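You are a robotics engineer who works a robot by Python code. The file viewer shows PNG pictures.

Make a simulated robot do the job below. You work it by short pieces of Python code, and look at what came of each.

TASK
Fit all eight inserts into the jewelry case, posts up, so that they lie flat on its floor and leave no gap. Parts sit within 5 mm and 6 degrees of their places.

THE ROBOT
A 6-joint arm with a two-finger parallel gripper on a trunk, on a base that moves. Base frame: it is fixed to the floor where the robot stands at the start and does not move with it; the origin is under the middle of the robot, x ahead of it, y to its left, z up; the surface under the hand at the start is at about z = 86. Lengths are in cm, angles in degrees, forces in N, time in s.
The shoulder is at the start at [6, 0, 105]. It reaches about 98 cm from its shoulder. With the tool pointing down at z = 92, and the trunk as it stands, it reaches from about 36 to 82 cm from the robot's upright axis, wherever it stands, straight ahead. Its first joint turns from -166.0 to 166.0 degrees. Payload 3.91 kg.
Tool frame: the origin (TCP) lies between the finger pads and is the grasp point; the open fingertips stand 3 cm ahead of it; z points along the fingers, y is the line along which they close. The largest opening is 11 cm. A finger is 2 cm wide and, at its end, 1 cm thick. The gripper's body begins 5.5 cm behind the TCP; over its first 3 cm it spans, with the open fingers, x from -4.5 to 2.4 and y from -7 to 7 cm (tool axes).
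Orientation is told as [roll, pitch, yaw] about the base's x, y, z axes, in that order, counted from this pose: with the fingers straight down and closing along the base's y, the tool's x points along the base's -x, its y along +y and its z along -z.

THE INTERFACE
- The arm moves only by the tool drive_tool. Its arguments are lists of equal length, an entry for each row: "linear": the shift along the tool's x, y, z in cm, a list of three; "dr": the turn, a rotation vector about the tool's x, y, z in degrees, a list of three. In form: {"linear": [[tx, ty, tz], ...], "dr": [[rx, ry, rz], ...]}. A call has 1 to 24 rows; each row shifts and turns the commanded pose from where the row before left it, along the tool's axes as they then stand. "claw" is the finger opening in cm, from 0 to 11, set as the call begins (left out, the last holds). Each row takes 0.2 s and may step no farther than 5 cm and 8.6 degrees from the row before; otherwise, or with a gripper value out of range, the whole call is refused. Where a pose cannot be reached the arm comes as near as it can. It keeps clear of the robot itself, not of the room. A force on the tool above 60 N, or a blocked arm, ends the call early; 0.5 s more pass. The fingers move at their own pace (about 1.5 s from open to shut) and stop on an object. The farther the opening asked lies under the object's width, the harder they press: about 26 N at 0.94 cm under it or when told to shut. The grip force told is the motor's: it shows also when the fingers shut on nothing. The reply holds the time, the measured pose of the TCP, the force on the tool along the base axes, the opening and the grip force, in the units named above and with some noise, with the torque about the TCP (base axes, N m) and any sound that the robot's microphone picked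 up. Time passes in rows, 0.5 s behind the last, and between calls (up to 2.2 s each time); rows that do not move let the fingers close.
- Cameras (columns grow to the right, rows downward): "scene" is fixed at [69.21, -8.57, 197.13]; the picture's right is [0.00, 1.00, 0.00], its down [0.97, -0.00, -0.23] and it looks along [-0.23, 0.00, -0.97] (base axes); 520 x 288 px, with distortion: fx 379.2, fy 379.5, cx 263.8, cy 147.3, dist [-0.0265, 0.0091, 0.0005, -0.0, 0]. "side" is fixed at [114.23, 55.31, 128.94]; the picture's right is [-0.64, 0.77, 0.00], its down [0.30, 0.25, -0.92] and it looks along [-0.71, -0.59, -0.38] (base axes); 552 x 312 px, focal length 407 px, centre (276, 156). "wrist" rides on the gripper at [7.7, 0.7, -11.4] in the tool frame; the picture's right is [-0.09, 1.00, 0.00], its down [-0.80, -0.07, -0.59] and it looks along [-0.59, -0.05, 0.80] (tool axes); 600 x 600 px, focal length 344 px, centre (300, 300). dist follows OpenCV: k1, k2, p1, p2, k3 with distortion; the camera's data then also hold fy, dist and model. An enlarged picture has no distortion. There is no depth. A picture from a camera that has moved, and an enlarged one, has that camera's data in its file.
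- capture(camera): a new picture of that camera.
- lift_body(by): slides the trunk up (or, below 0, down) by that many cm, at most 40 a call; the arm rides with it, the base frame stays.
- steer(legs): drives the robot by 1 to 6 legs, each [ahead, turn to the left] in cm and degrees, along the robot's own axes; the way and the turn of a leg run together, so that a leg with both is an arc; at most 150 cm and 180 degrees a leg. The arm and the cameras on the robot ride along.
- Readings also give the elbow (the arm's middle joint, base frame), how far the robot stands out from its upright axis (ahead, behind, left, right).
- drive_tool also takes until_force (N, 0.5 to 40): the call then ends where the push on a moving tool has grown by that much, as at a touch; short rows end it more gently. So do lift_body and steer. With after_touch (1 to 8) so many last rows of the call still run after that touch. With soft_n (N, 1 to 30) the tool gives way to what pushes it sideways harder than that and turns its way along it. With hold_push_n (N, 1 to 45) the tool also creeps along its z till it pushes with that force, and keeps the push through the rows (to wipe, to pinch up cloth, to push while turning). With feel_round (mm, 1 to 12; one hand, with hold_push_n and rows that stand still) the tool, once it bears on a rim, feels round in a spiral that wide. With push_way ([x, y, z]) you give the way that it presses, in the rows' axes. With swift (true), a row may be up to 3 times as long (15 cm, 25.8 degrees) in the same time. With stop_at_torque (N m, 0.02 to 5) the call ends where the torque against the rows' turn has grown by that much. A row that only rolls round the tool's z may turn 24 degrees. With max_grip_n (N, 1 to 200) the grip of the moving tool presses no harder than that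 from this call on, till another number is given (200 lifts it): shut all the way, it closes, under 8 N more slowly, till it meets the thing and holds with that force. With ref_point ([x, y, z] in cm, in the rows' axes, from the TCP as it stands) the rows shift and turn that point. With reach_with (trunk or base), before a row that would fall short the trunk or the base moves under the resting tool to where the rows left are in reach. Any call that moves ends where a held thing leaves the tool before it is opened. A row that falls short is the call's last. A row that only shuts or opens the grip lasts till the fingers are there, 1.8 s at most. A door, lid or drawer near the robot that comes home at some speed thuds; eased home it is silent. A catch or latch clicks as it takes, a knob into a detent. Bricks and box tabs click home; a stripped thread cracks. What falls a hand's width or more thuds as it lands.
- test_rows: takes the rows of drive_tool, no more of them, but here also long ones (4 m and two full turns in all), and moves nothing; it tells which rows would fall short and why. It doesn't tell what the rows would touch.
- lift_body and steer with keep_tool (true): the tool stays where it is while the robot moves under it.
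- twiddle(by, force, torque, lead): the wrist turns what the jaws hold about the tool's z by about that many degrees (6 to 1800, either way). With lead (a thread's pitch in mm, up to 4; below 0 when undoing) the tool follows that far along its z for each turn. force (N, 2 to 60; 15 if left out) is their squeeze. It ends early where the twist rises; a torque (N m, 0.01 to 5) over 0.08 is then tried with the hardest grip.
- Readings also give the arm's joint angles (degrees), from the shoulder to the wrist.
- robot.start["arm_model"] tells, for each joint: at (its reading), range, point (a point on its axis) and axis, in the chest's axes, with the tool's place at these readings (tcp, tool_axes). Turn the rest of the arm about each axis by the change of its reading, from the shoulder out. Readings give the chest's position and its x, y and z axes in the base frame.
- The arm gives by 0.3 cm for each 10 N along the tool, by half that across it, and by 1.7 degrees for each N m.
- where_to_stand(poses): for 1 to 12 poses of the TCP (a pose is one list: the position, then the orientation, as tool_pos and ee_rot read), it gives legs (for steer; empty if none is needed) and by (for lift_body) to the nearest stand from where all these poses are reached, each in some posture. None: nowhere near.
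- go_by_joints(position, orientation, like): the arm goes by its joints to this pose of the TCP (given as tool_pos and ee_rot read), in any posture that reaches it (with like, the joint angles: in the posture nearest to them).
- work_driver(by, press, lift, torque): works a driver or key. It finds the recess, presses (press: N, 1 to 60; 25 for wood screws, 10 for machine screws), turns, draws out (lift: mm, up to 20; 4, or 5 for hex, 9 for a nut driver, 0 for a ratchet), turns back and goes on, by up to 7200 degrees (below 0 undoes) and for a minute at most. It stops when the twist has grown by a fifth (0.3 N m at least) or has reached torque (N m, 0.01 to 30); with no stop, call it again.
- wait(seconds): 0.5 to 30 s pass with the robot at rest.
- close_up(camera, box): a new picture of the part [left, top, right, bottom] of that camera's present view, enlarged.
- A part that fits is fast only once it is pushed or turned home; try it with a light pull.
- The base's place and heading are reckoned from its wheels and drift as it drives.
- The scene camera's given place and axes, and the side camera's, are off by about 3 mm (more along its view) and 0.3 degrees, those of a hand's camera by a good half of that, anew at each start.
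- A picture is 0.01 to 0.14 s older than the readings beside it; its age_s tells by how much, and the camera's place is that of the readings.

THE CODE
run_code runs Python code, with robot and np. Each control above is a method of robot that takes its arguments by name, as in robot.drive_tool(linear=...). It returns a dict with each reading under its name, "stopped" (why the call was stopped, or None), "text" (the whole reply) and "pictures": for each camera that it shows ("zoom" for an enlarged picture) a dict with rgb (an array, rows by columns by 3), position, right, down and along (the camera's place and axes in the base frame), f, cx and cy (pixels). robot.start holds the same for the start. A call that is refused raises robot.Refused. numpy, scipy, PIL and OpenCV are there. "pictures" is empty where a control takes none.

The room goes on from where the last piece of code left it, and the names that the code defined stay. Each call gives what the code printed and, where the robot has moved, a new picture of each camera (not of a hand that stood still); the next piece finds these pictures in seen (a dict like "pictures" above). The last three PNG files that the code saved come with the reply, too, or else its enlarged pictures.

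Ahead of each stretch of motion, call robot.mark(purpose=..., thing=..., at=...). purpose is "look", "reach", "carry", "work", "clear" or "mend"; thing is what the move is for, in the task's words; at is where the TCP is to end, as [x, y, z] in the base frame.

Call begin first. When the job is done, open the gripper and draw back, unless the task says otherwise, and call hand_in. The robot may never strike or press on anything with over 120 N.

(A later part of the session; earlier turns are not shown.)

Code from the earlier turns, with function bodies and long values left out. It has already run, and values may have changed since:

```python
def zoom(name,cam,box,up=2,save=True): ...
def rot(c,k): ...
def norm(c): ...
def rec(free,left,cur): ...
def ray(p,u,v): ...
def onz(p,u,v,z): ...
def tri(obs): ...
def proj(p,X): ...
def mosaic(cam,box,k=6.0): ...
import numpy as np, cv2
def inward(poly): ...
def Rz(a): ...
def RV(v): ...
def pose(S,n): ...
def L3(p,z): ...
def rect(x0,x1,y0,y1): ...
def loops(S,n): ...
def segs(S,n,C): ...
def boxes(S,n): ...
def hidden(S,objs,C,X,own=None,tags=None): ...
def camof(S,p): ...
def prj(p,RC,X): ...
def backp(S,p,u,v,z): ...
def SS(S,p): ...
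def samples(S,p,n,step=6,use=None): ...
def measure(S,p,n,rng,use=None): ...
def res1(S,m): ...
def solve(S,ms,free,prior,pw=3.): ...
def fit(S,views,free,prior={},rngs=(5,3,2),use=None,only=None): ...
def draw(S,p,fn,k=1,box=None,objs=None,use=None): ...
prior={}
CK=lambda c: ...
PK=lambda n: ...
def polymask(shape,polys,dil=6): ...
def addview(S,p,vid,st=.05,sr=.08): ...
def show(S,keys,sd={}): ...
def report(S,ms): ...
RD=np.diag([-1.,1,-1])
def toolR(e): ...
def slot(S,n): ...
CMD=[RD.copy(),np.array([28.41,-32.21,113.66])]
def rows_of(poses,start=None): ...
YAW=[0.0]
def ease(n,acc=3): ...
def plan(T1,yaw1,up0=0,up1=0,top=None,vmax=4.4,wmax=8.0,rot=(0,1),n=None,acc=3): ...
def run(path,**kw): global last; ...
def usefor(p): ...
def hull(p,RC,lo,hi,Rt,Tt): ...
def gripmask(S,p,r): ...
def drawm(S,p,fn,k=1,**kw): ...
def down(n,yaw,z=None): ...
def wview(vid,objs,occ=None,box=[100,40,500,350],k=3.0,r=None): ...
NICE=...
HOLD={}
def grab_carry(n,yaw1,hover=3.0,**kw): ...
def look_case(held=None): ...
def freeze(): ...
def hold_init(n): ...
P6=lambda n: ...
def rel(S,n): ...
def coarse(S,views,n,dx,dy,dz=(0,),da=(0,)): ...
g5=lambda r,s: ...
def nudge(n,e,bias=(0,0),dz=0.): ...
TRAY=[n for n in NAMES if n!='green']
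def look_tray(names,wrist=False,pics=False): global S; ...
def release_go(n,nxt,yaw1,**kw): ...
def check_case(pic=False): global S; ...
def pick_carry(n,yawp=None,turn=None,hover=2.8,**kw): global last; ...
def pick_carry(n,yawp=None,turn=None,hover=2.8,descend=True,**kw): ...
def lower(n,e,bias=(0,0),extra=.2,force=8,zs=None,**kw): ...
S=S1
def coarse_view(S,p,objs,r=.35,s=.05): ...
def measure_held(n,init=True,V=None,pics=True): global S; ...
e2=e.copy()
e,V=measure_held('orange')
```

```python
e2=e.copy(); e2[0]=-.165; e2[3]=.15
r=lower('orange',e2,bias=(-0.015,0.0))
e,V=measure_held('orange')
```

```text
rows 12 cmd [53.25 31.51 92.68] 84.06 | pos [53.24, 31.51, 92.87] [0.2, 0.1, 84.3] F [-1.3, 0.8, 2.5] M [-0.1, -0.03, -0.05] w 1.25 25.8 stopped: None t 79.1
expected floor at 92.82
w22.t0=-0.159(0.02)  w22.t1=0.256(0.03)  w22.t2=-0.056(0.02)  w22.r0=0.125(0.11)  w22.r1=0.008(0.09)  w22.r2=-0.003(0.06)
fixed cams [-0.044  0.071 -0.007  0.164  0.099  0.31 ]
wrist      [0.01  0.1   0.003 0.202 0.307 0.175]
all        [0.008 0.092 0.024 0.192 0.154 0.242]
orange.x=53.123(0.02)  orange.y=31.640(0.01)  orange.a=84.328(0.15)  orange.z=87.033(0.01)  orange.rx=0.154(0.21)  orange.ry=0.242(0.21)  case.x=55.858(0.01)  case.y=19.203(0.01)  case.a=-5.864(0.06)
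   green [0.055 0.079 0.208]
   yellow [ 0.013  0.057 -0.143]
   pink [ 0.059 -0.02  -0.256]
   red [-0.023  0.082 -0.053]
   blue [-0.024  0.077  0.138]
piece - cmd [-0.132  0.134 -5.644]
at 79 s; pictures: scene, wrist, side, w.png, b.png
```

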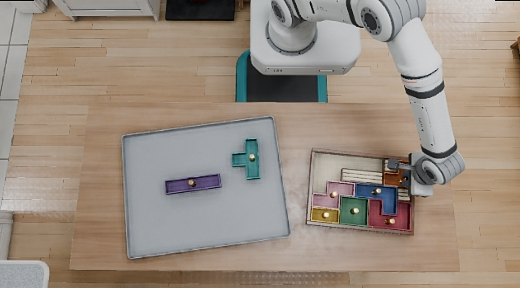

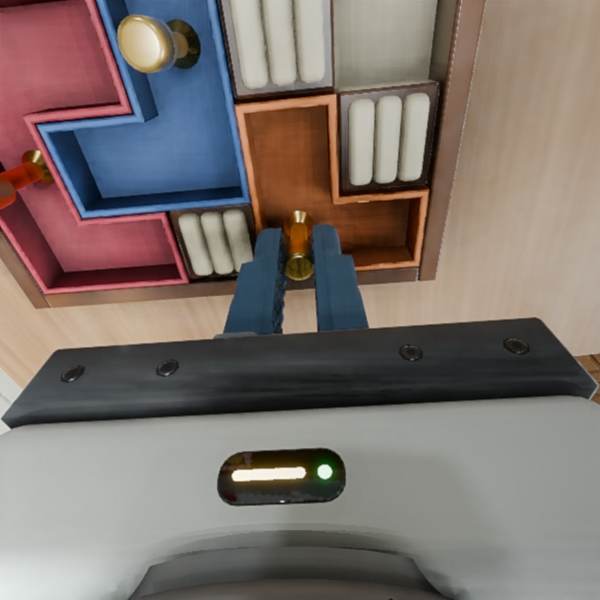

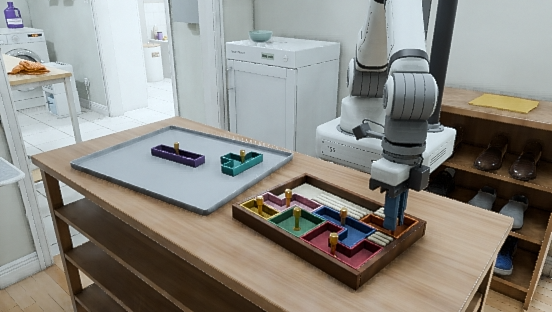

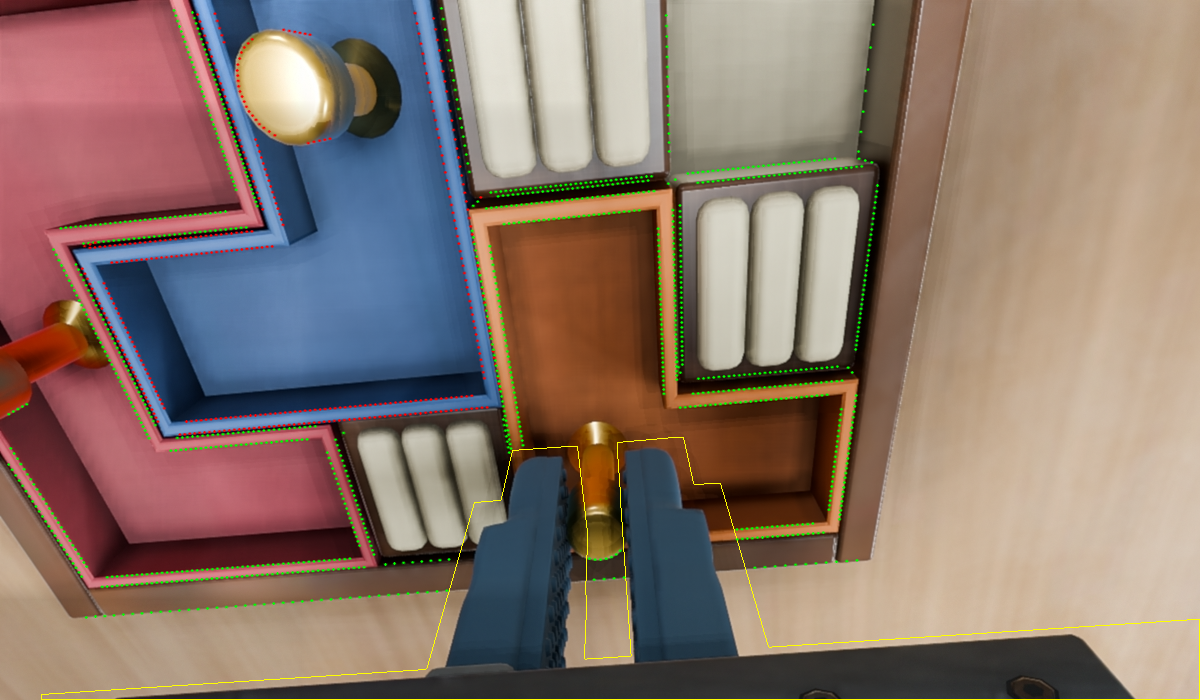

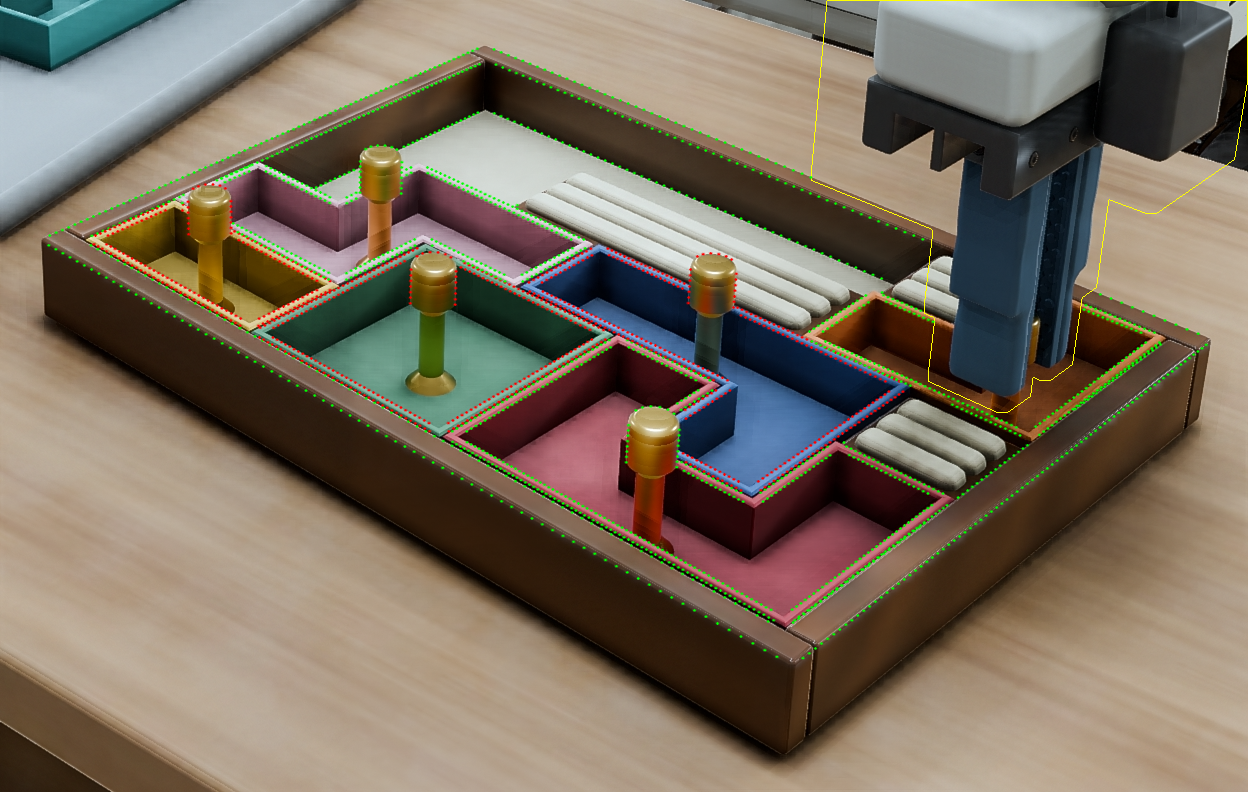

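```python
r=release_go('orange','teal',S['teal.a']+90,rot=(.1,.9),acc=4)
print(r['text'].split('joint angles')[1][:200])
VY=look_tray(['teal'],False)
w=wview('w30',['teal','purple'],TRAY,[0,0,600,350],2.0)
S=coarse_view(S,w,['teal','purple']); S,sd,ms=fit(S,[w],CK('w30'),prior,(4,3,2)); show(S,CK('w30'),sd); drawm(S,w,'w.png')
```

```text
rows 1 cmd [53.25 31.51 92.68] 84.06 | pos [53.16, 31.43, 92.63] [0.2, 0.1, 84.3] F [0.2, -0.4, -0.3] M [0.01, -0.03, -0.01] w 3.56 0.0 stopped: None t 79.9
15 [[53.3, 31.5, 93.4], [53.3, 31.5, 95.1], [53.1, 30.4, 97.7], [52.5, 26.7, 99.0], [51.8, 22.2, 99.0], [51.1, 17.8, 99.0], [50.4, 13.4, 99.0], [49.7, 8.9, 99.0], [49.0, 4.5, 99.0], [48.3, 0.1, 99.0], [47.6, -4.4, 99.0], [47.0, -8.4, 98.9], [46.6, -11.1, 98.1], [46.4, -12.1, 96.7], [46.4, -12.1, 96.0]]
rows 15 cmd [ 46.4  -12.14  96.  ] 94.14 | pos [46.43, -12.33, 96.05] [0.2, 0.0, 94.0] F [0.6, 0.5, -0.4] M [0.0, 0.03, -0.02] w 3.56 0.1 stopped: None t 83.3
: [16.8, 17.0, 0.0, 122.3, -0.2, 40.8, -110.7]
elbow: [20.71, -4.37, 142.28]
joints allow a turn about the tool's z of: [280.0, -60.0]
trunk travel left (down, up): [-47.5, 13.5]
robot x, y, heading: 
teal moved [-0.   -0.   -0.01] inliers 232/301
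w30.t0=-0.141(0.05)  w30.t1=0.107(0.04)  w30.t2=0.060(0.03)  w30.r0=0.069(0.13)  w30.r1=0.065(0.13)  w30.r2=0.013(0.09)
at 83 s; pictures: scene, wrist, side, a.png, w.png
```

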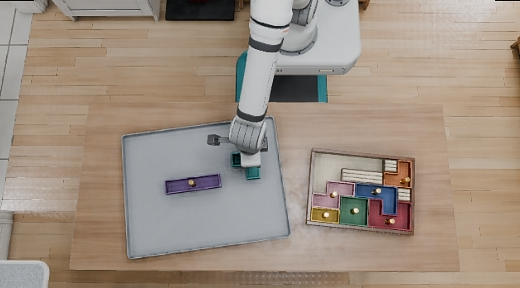

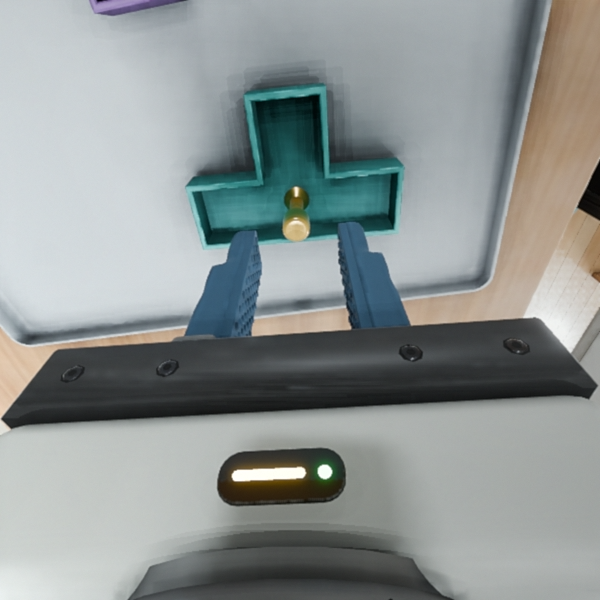

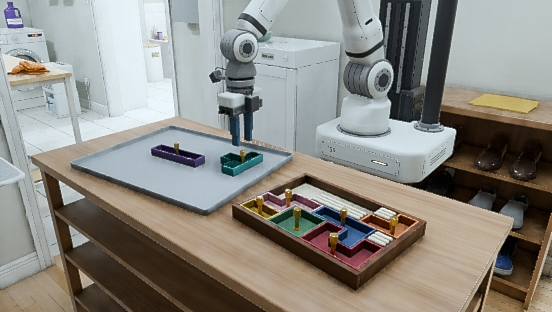

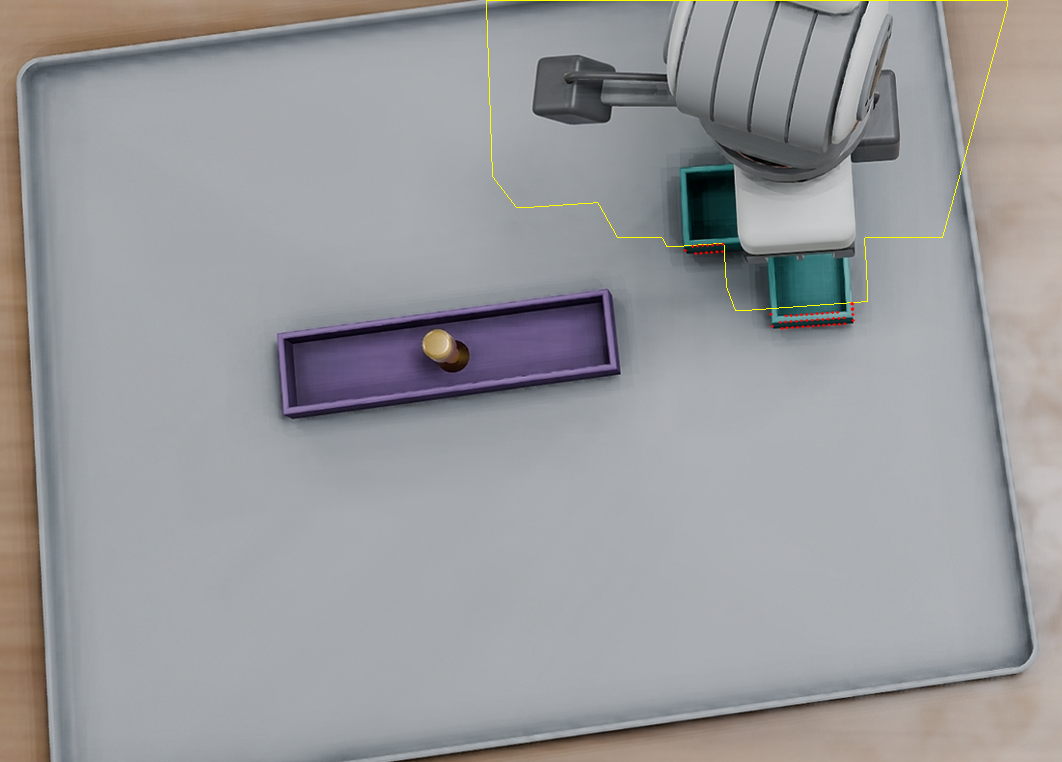

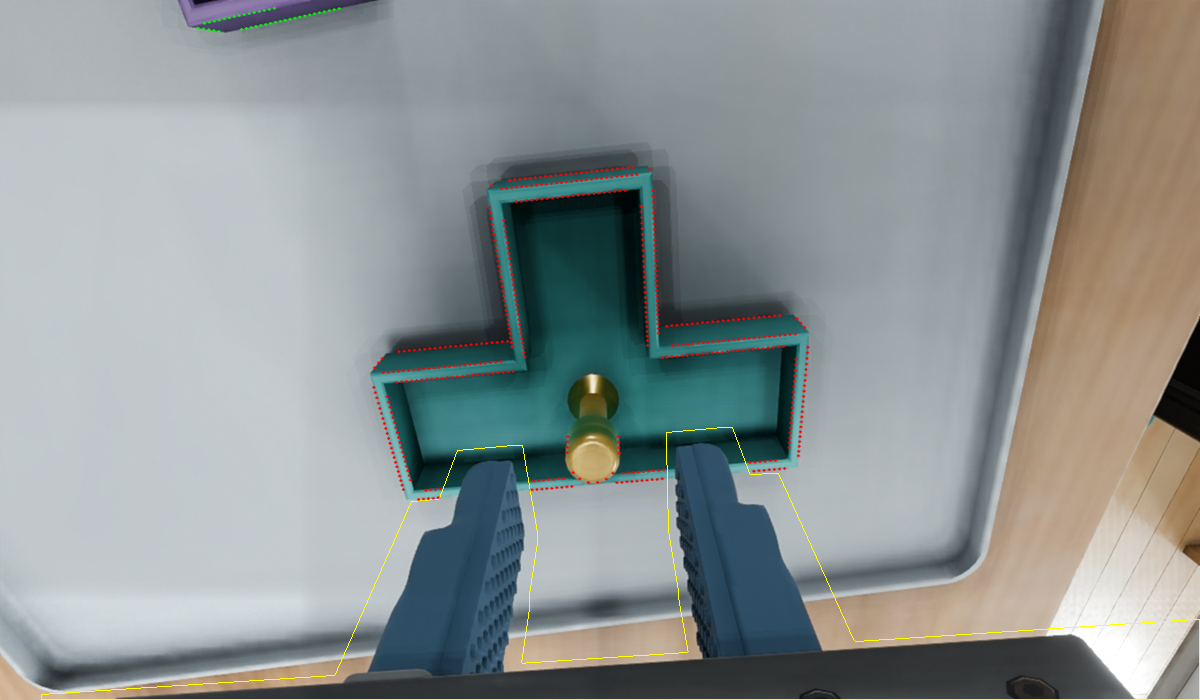

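```python
check_case()
n='teal'; OFF=np.array([.18,0,0])
S[n+'.x']+=OFF[0]; path=down(n,YAW[0]); S[n+'.x']-=OFF[0]
robot.mark(purpose='reach',thing=NICE[n],at=path[-1][0].tolist()); r=run(path)
assert not r['stopped'] and np.linalg.norm(r['ft_force'])<3
b=mosaic('side',[95,115,275,212]); gripmask(S,b,last); b['objs']=[n]; b['occ']=TRAY
m=measure(S,b,n,2.5); e_=res1(S,m); tot=len(samples(S,b,n)[0]); print('still there:',(abs(e_)<1.2).sum(),tot); assert (abs(e_)<1.2).sum()>.45*tot
T,a=slot(S,n); yaw1=YAW[0]+(a-S[n+'.a']-360); dz=CMD[1][2]-S['zt']
P=plan(T+OFF+[0,0,dz+2.8],yaw1,up0=5,up1=2.3,top=101.3,n=24,acc=3)
u=np.r_[0,0,ease(19,3),1,1,1]; path=[(p,YAW[0]+(yaw1-YAW[0])*k) for (p,_),k in zip(P,u)]
print([(np.round(p,1).tolist(),round(float(y))) for p,y in path])
lin,dr=rows_of([(Rz(y)@RD,p) for p,y in path]); print(np.abs(dr).max(),robot.test_rows(linear=lin,dr=dr)['text'])
```

```text
case [ 0.   -0.   -0.01] inliers 1279/1484
green [0.052 0.082 0.215] inliers 391/455
yellow [ 0.012  0.06  -0.131] inliers 296/308
pink [ 0.058 -0.018 -0.241] inliers 446/477
red [-0.024  0.088 -0.001] inliers 709/726
blue [-0.033  0.08   0.097] inliers 502/537
orange [-0.006  0.075  0.159] inliers 407/415
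rows 5 cmd [ 46.57 -12.14  92.27] 94.14 | pos [46.56, -12.23, 92.25] [0.3, 0.1, 94.0] F [0.1, 0.6, 0.6] M [-0.01, -0.06, 0.0] w 3.56 0.0 stopped: None t 84.6
still there: 143 197
[([46.6, -12.1, 92.6], 94), ([46.6, -12.1, 93.4], 94), ([46.6, -12.1, 94.6], 92), ([46.6, -12.1, 96.1], 86), ([46.6, -12.1, 97.6], 75), ([46.7, -11.8, 99.0], 64), ([46.9, -10.8, 100.2], 52), ([47.1, -9.6, 100.8], 40), ([47.4, -8.1, 101.2], 28), ([47.7, -6.7, 101.3], 17), ([48.1, -5.2, 101.3], 5), ([48.4, -3.8, 101.3], -7), ([48.7, -2.3, 101.3], -18), ([49.0, -0.9, 101.3], -30), ([49.3, 0.6, 101.3], -42), ([49.6, 2.0, 101.3], -54), ([49.9, 3.5, 101.2], -65), ([50.2, 4.9, 101.0], -77), ([50.5, 6.3, 100.4], -87), ([50.8, 7.3, 99.4], -94), ([50.8, 7.7, 98.0], -96), ([50.8, 7.7, 96.7], -96), ([50.8, 7.7, 95.9], -96), ([50.8, 7.7, 95.6], -96)]
11.728014048801613 every row is in reach
at 85 s; pictures: scene, wrist, side, 735_zoom.png, 736_zoom.png, 737_zoom.png
```

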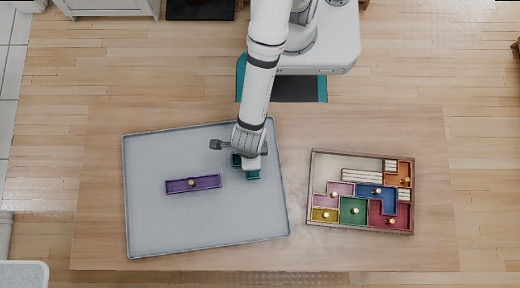

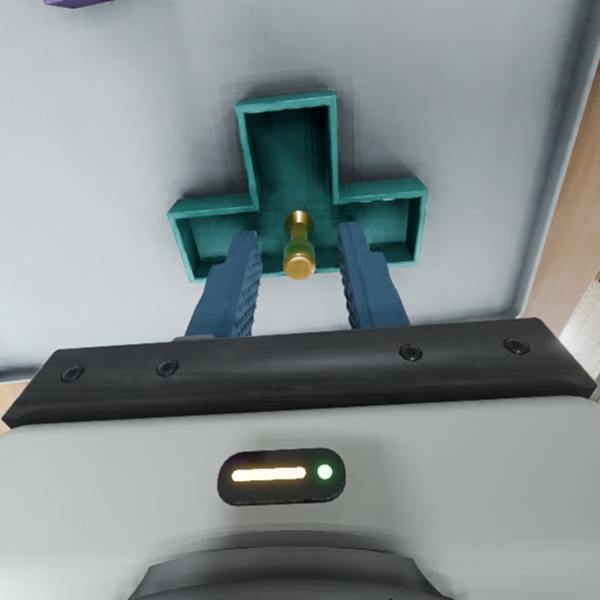

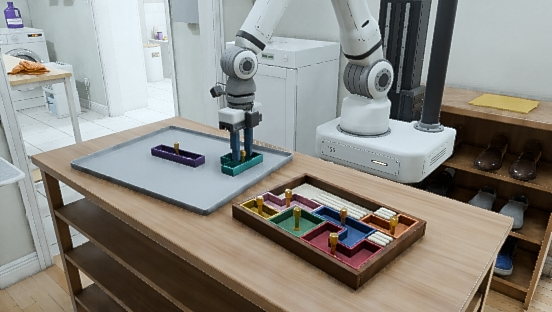

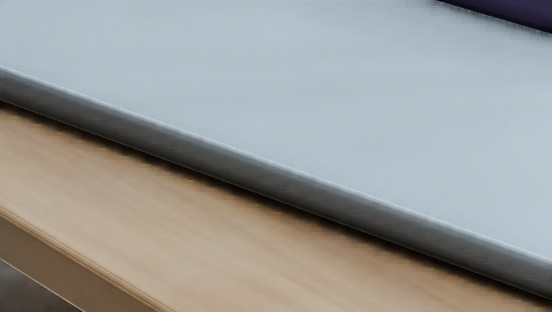

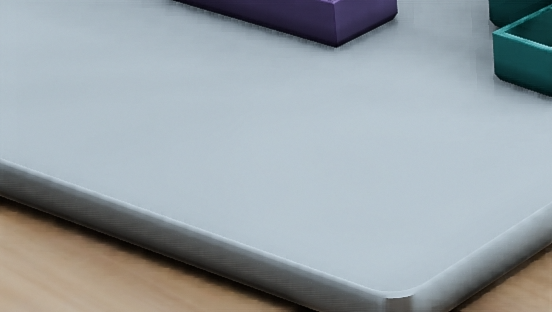

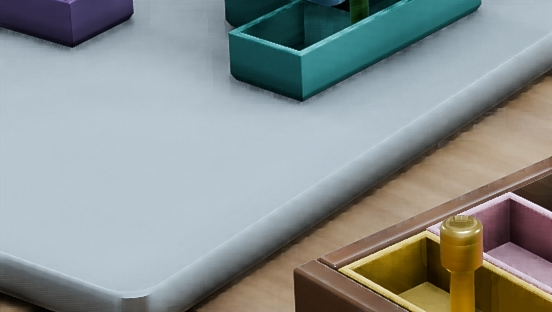

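```python
robot.mark(purpose='reach',thing=NICE[n],at=CMD[1].tolist())
r=run([(CMD[1].copy(),YAW[0])],claw=0); assert 0.9<r['gripper_width']<1.6 and not r['stopped']
HOLD.update(n=n,dz=dz,da=S[n+'.a']-YAW[0])
robot.mark(purpose='carry',thing=NICE[n],at=(T+OFF+[0,0,dz]).tolist())
r=run(path,swift=True); TRAY.remove(n)
def hold_init(n):
    S[n+'.x'],S[n+'.y']=(CMD[1]-OFF)[:2]; S[n+'.z']=CMD[1][2]-HOLD['dz']; S[n+'.a']=YAW[0]+HOLD['da']; S[n+'.rx']=S[n+'.ry']=0.
e,V=measure_held('teal')
```

```text
rows 1 cmd [ 46.57 -12.14  92.27] 94.14 | pos [46.56, -12.23, 92.27] [-0.2, 0.2, 93.9] F [-0.4, 0.1, 0.3] M [0.01, 0.07, 0.0] w 1.27 25.9 stopped: None t 85.6
rows 24 cmd [50.83  7.67 95.61] -95.86 | pos [50.91, 7.64, 95.71] [-0.1, -0.1, -95.5] F [-0.5, -0.5, -0.8] M [0.04, 0.0, -0.01] w 1.27 25.6 stopped: None t 90.7
w23.t0=-0.078(0.03)  w23.t1=-0.159(0.04)  w23.t2=-0.021(0.02)  w23.r0=-0.026(0.11)  w23.r1=0.116(0.09)  w23.r2=-0.083(0.07)
fixed cams [ 0.05  -0.228  2.86   0.602 -0.096 -0.143]
wrist      [ 0.065 -0.213  2.857  0.398 -0.241  0.017]
all        [ 0.065 -0.207  2.873  0.445 -0.096 -0.071]
teal.x=50.698(0.01)  teal.y=7.466(0.02)  teal.a=-185.441(0.13)  teal.z=89.883(0.01)  teal.rx=-0.096(0.21)  teal.ry=-0.071(0.16)  case.x=55.865(0.01)  case.y=19.206(0.01)  case.a=-5.886(0.07)
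   green [0.044 0.078 0.094]
   yellow [ 0.012  0.06  -0.128]
   pink [ 0.053 -0.027 -0.204]
   red [-0.029  0.084  0.015]
   blue [-0.038  0.075  0.105]
   orange [-0.012  0.068  0.177]
piece - cmd [-0.135 -0.206 -5.727]
at 91 s; pictures: scene, wrist, side, w.png, b.png
```

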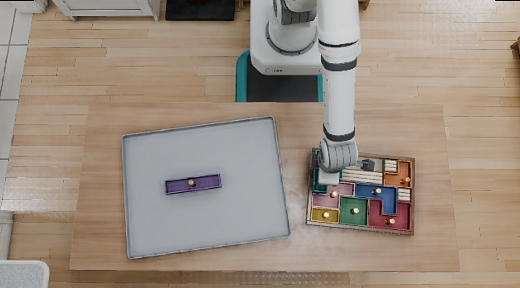

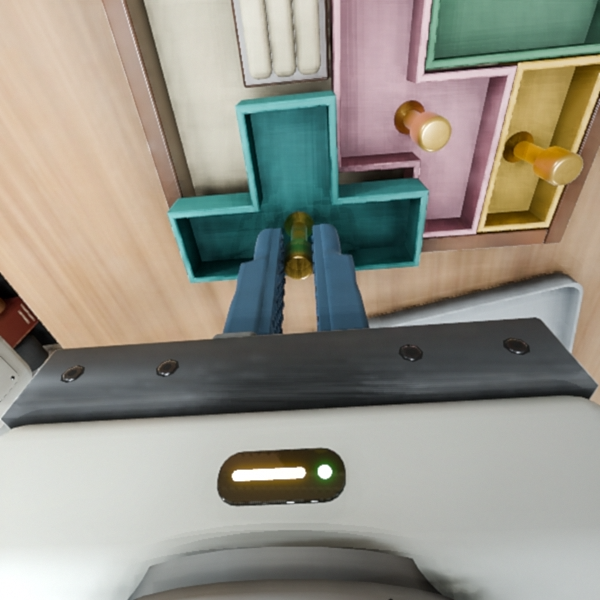

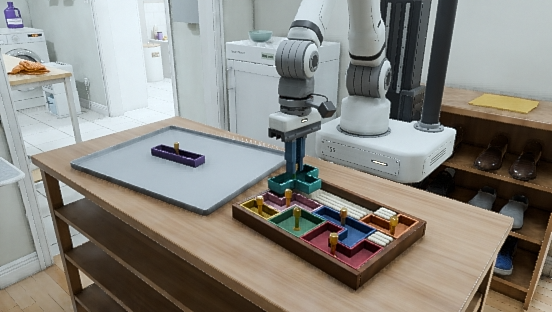

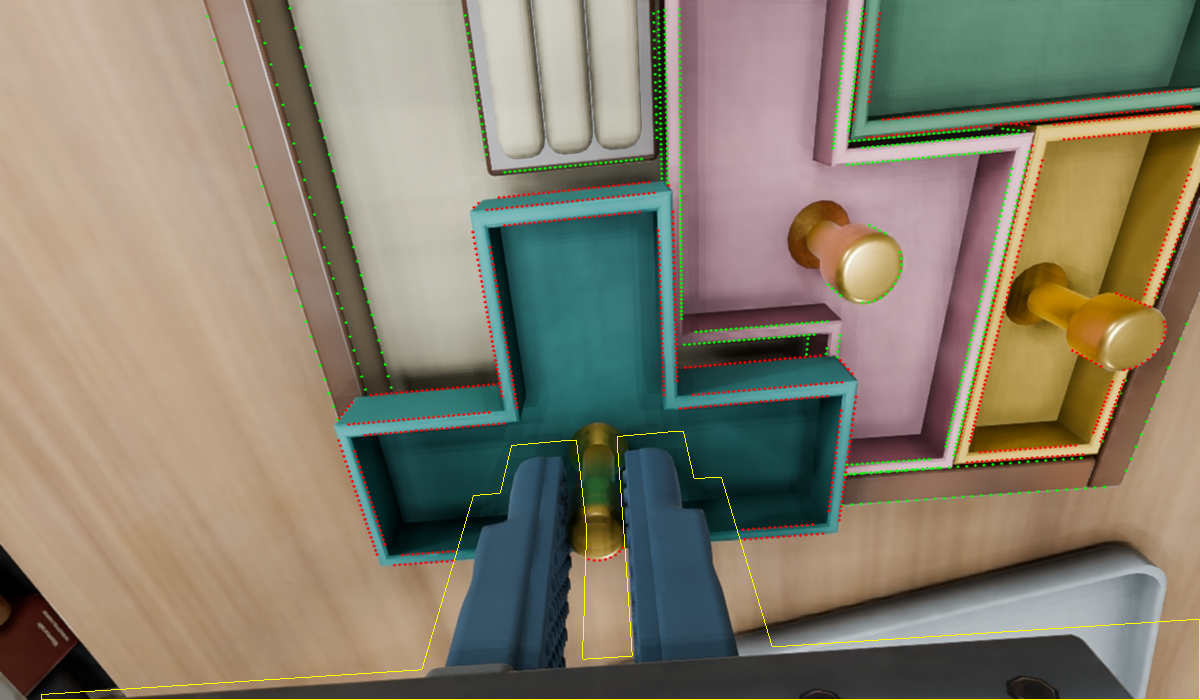

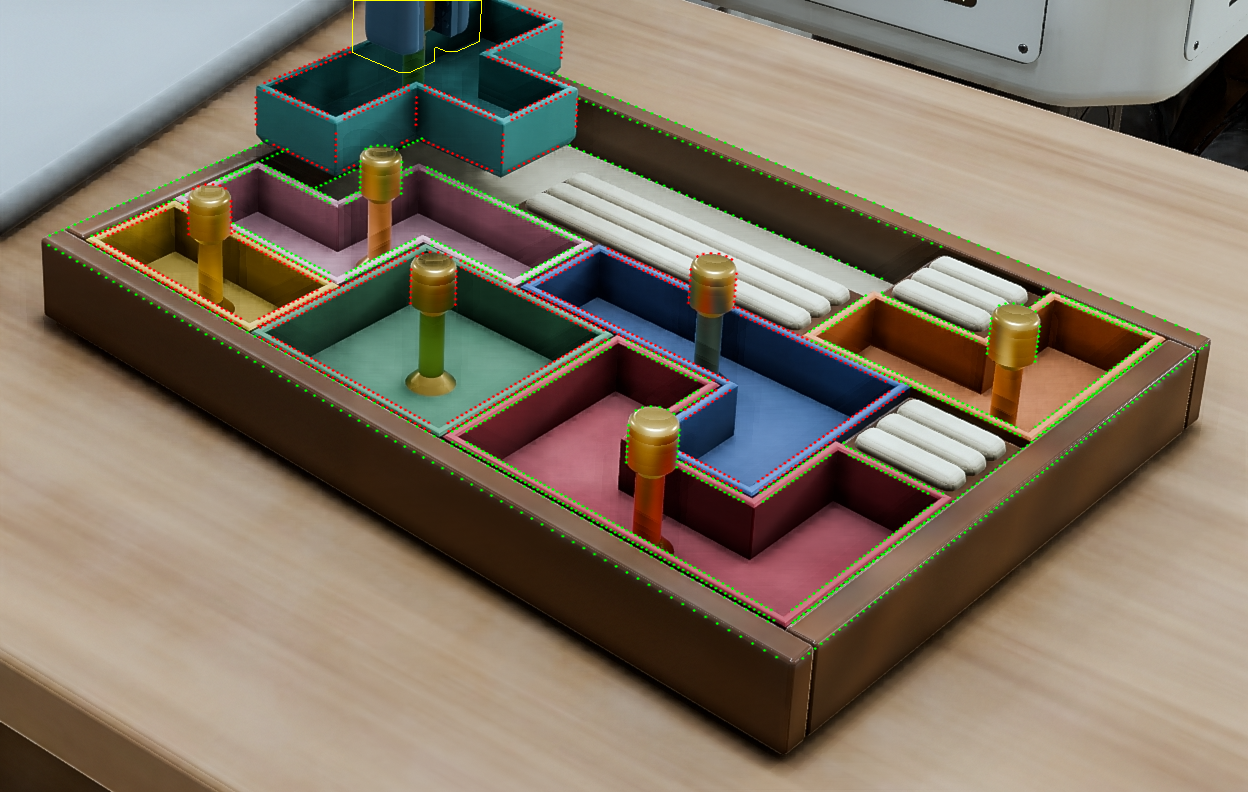

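```python
e2=e.copy(); e2[1]=-.213; e2[3]=.42
r=lower('teal',e2,bias=(0.03,-0.01),zs=[2.68,2.45,2.25,2.0,1.75,1.45,1.05,.65,.35,.15,.03,-.06,-.14])
e,V=measure_held('teal')
```

```text
rows 13 cmd [50.82  7.88 92.6 ] -96.28 | pos [50.88, 7.8, 92.78] [-0.2, 0.1, -96.0] F [0.6, -0.8, 3.0] M [0.11, 0.0, 0.04] w 1.27 25.8 stopped: None t 93.5
expected floor at 92.74
w24.t0=-0.172(0.03)  w24.t1=-0.206(0.03)  w24.t2=0.029(0.02)  w24.r0=-0.046(0.11)  w24.r1=0.161(0.09)  w24.r2=-0.045(0.07)
fixed cams [ 0.042  0.038  0.027 -0.187 -0.02   0.135]
wrist      [ 0.006  0.011  0.016 -0.154 -0.19   0.111]
all        [ 0.004  0.01   0.011 -0.155 -0.106  0.117]
teal.x=50.670(0.01)  teal.y=7.683(0.02)  teal.a=-186.004(0.12)  teal.z=87.021(0.01)  teal.rx=-0.106(0.22)  teal.ry=0.117(0.16)  case.x=55.868(0.01)  case.y=19.204(0.01)  case.a=-5.848(0.07)
   green [0.038 0.075 0.114]
   yellow [ 0.002  0.057 -0.145]
   pink [ 0.047 -0.02  -0.279]
   red [-0.028  0.081 -0.021]
   blue [-0.039  0.077  0.071]
   orange [-0.009  0.073  0.139]
piece - cmd [-0.149 -0.195 -5.575]
at 94 s; pictures: scene, wrist, side, w.png, b.png
```

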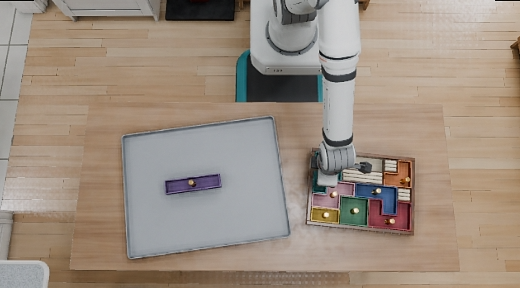

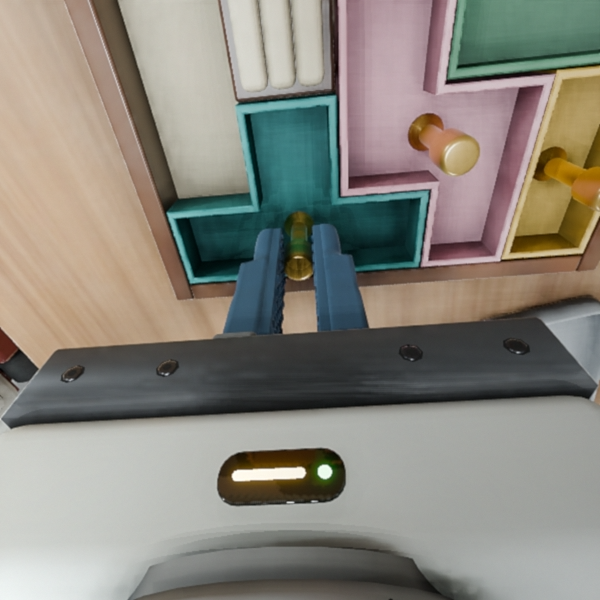

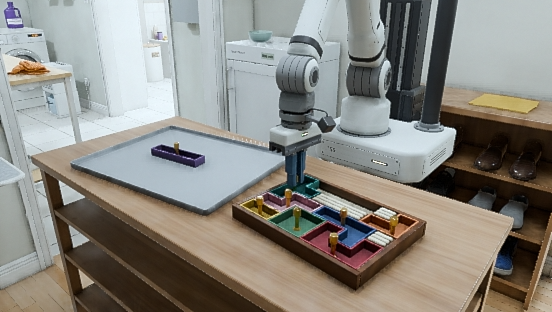

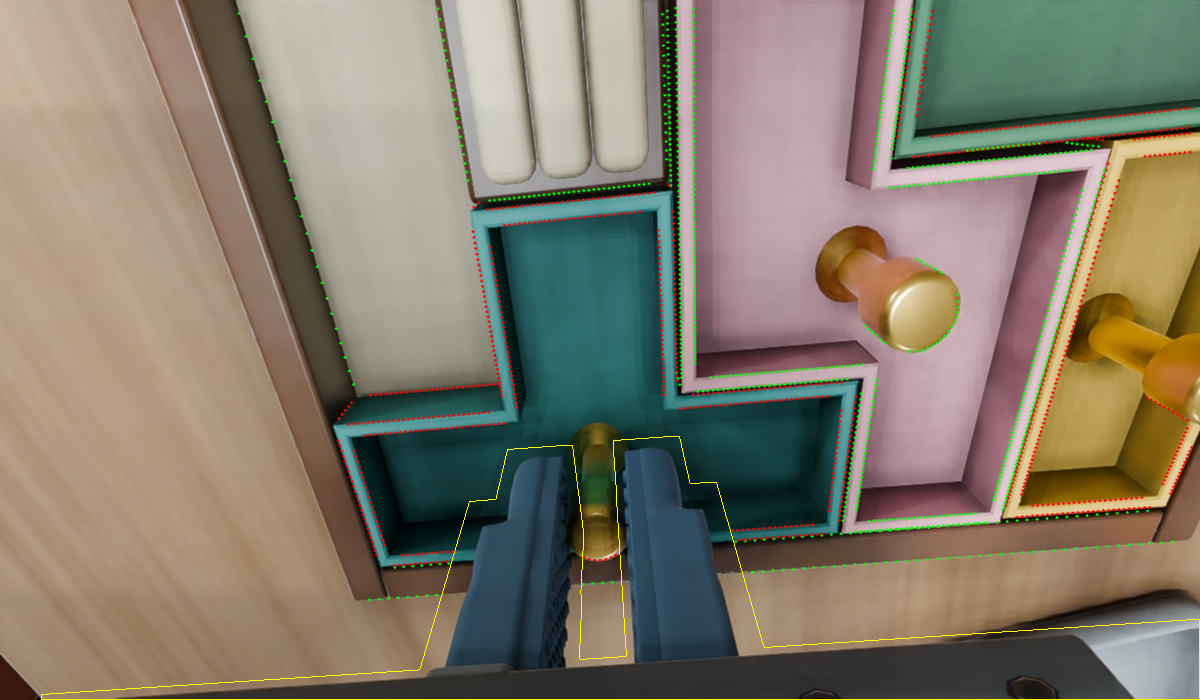

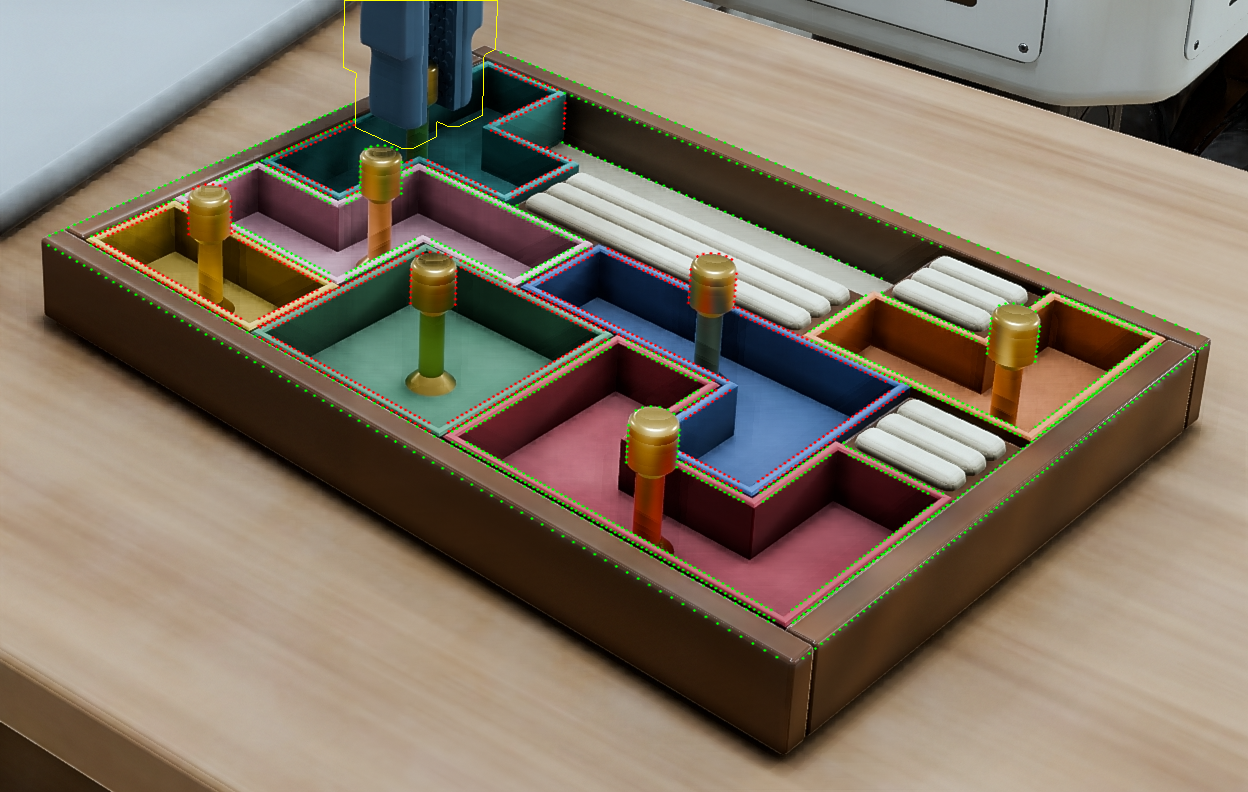

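```python
S['purple.x']+=OFF[0]
r=release_go('teal','purple',S['purple.a']-90,rot=(.1,.9),acc=4)
S['purple.x']-=OFF[0]
VY=look_tray(['purple'],False)
w=wview('w31',['purple'],TRAY,[0,0,600,350],2.0)
S=coarse_view(S,w,['purple']); S,sd,ms=fit(S,[w],CK('w31'),prior,(4,3,2)); show(S,CK('w31'),sd); drawm(S,w,'w.png')
```

```text
rows 1 cmd [50.82  7.88 92.6 ] -96.28 | pos [50.85, 7.74, 92.62] [-0.3, 0.1, -96.5] F [0.5, -0.4, 0.4] M [-0.02, 0.02, 0.01] w 3.55 0.0 stopped: None t 94.3
14 [[50.8, 7.9, 93.2], [50.8, 7.9, 94.9], [50.9, 7.0, 97.5], [51.2, 3.6, 98.9], [51.6, -0.7, 99.0], [51.9, -4.9, 99.0], [52.3, -9.1, 99.0], [52.7, -13.4, 99.0], [53.0, -17.6, 99.0], [53.4, -21.9, 99.0], [53.7, -25.7, 98.9], [54.0, -28.3, 98.0], [54.0, -29.2, 96.6], [54.0, -29.2, 96.0]]
rows 14 cmd [ 54.03 -29.19  96.  ] -82.1 | pos [54.09, -29.25, 95.94] [0.1, 0.0, -82.4] F [-0.7, 0.4, 0.6] M [0.0, 0.01, 0.0] w 3.55 0.1 stopped: None t 97.6
purple moved [-0.   -0.01 -0.02] inliers 224/297
w31.t0=-0.143(0.05)  w31.t1=-0.153(0.05)  w31.t2=-0.054(0.05)  w31.r0=-0.051(0.13)  w31.r1=0.078(0.14)  w31.r2=0.008(0.08)
at 98 s; pictures: scene, wrist, side, a.png, w.png
```

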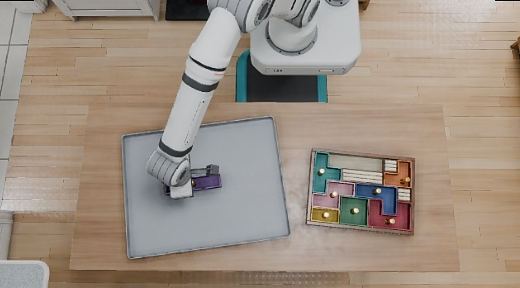

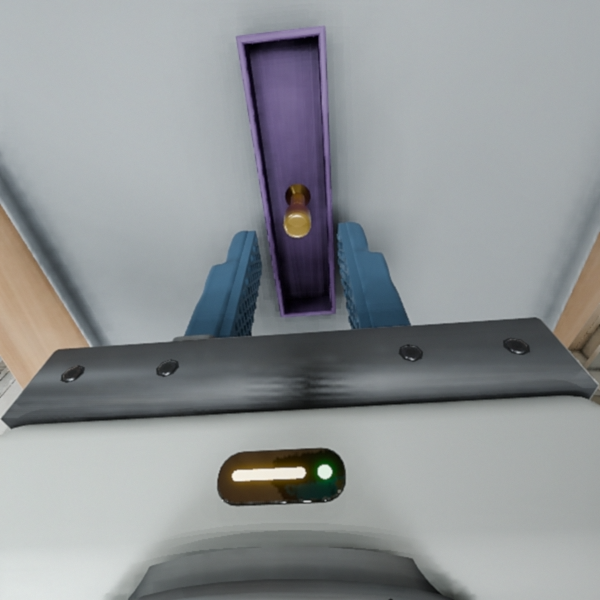

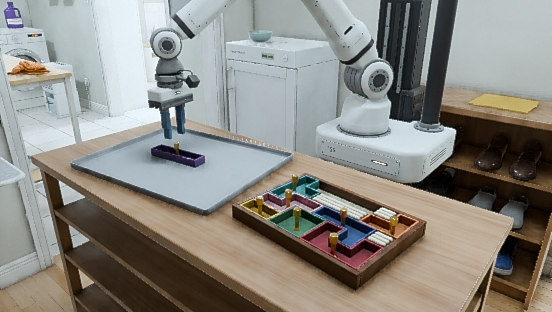

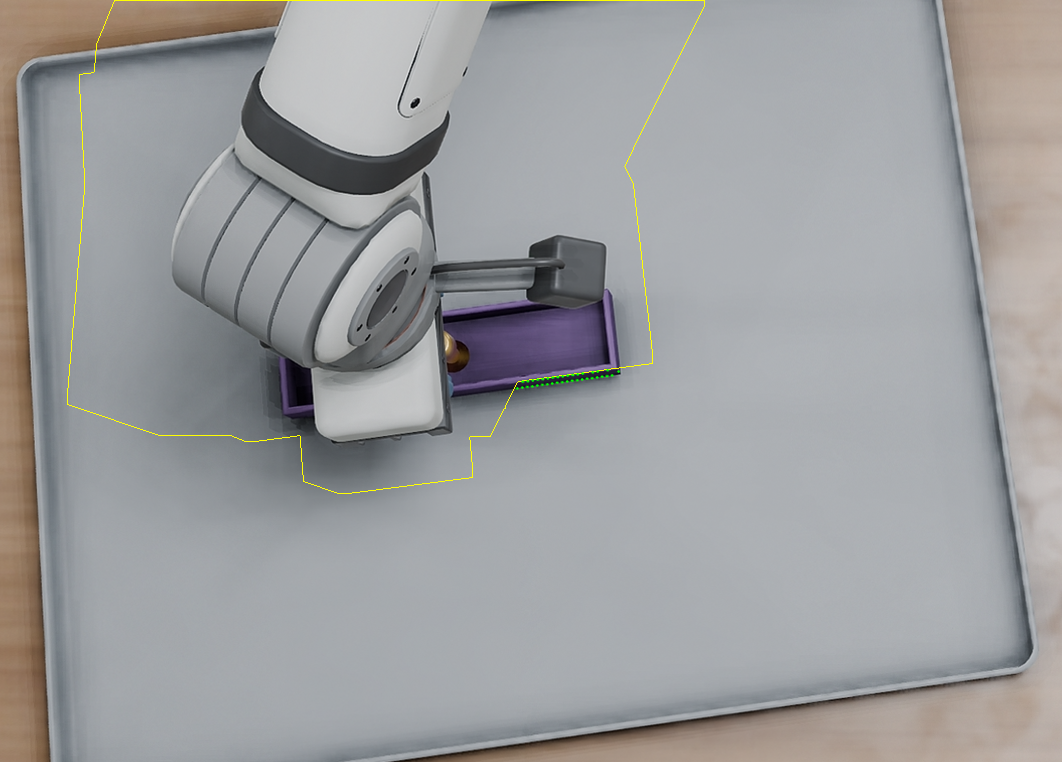

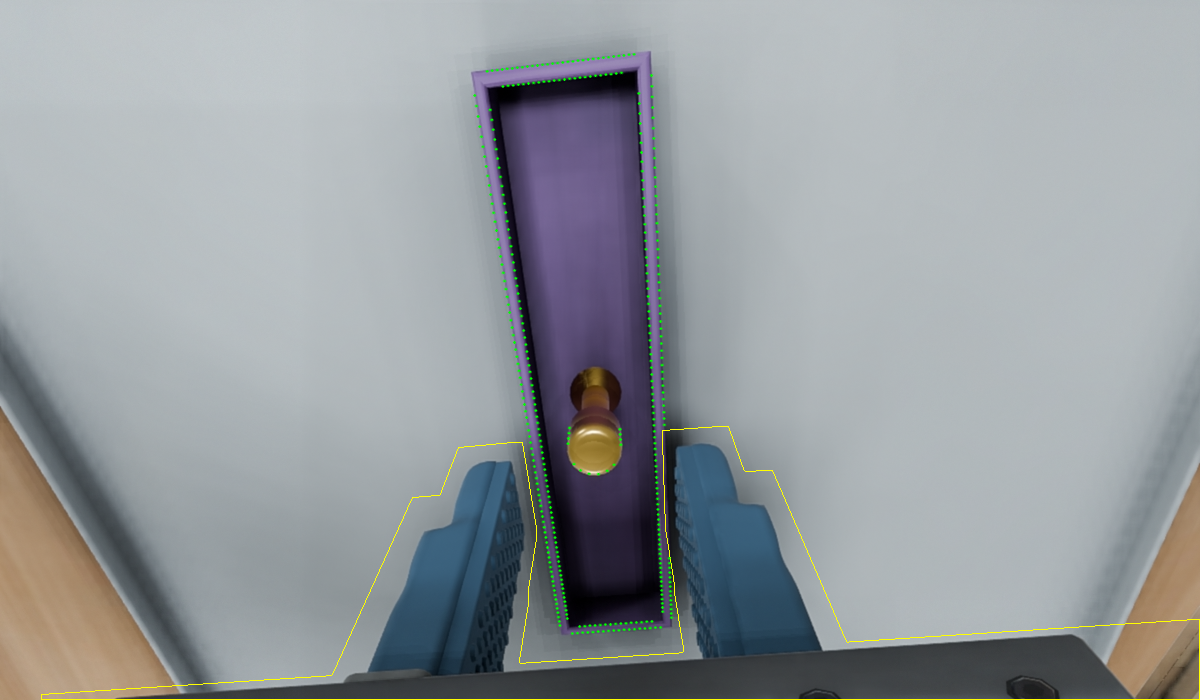

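```python
check_case()
n='purple'; G=np.array([.08,.12,0])
S[n+'.x']+=G[0]; S[n+'.y']+=G[1]; path=down(n,YAW[0]); S[n+'.x']-=G[0]; S[n+'.y']-=G[1]
robot.mark(purpose='reach',thing=NICE[n],at=path[-1][0].tolist()); r=run(path)
assert not r['stopped'] and np.linalg.norm(r['ft_force'])<3
b=mosaic('side',[95,115,275,212]); gripmask(S,b,last); b['objs']=[n]; b['occ']=TRAY
m=measure(S,b,n,2.5); e_=res1(S,m); tot=len(samples(S,b,n)[0]); print('still there:',(abs(e_)<1.2).sum(),tot); assert (abs(e_)<1.2).sum()>.45*tot
r=run([(CMD[1].copy(),YAW[0])],claw=0); assert 0.9<r['gripper_width']<1.6 and not r['stopped']
T,a=slot(S,n); yaw1=YAW[0]+(a-S[n+'.a']); dz=CMD[1][2]-S['zt']; HOLD.update(n=n,dz=dz,da=S[n+'.a']-YAW[0])
OFF=np.array([.15,.12,0])
path=plan(T+OFF+[0,0,dz+2.8],yaw1,up0=4,up1=2.3,top=101.3,vmax=4.7,rot=(.1,.85),acc=4)
robot.mark(purpose='carry',thing=NICE[n],at=(T+OFF+[0,0,dz]).tolist())
r=run(path); TRAY.remove(n)
e,V=measure_held('purple')
```

```text
case [-0.01 -0.   -0.02] inliers 1202/1409
green [0.052 0.083 0.215] inliers 394/454
yellow [ 0.011  0.061 -0.132] inliers 297/308
pink [ 0.053 -0.017 -0.266] inliers 449/465
red [-0.024  0.088 -0.002] inliers 710/726
blue [-0.034  0.081  0.098] inliers 502/537
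orange [-0.006  0.075  0.161] inliers 406/415
teal [ 0.003  0.013 -0.359] inliers 425/456
rows 5 cmd [ 53.93 -29.08  92.27] -82.1 | pos [53.85, -29.11, 92.2] [0.0, 0.0, -82.4] F [0.1, 0.2, 0.5] M [-0.03, -0.01, 0.02] w 3.55 0.0 stopped: None t 99.0
still there: 146 207
rows 1 cmd [ 53.93 -29.08  92.27] -82.1 | pos [53.87, -29.11, 92.16] [0.0, 0.0, -82.4] F [0.4, 0.3, 0.2] M [-0.01, -0.01, -0.01] w 1.28 26.6 stopped: None t 99.7
rows 17 cmd [47.85 18.15 95.61] -95.85 | pos [47.93, 18.01, 95.63] [0.1, 0.0, -95.7] F [0.7, -0.2, -0.5] M [-0.02, 0.0, -0.01] w 1.28 25.7 stopped: None t 103.5
w25.t0=-0.116(0.03)  w25.t1=-0.199(0.03)  w25.t2=0.068(0.03)  w25.r0=-0.061(0.10)  w25.r1=0.118(0.11)  w25.r2=0.008(0.05)
fixed cams [ 0.02   0.022  2.723  0.397 -0.092 -0.484]
wrist      [ 0.036  0.044  2.711  0.187 -0.1    0.02 ]
all        [ 0.036  0.041  2.739  0.183 -0.012 -0.493]
purple.x=47.760(0.02)  purple.y=18.067(0.01)  purple.a=-5.681(0.11)  purple.z=89.748(0.01)  purple.rx=-0.012(0.11)  purple.ry=-0.493(0.28)  case.x=55.883(0.01)  case.y=19.202(0.01)  case.a=-5.864(0.08)
   green [0.02  0.08  0.111]
   yellow [-0.012  0.055 -0.144]
   pink [ 0.034 -0.021 -0.289]
   red [-0.046  0.078 -0.008]
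   blue [-0.053  0.074  0.135]
   orange [-0.023  0.072  0.134]
   teal [-0.011  0.01  -0.347]
piece - cmd [-0.088 -0.081 -5.861]
at 104 s; pictures: scene, wrist, side, w.png, b.png
```

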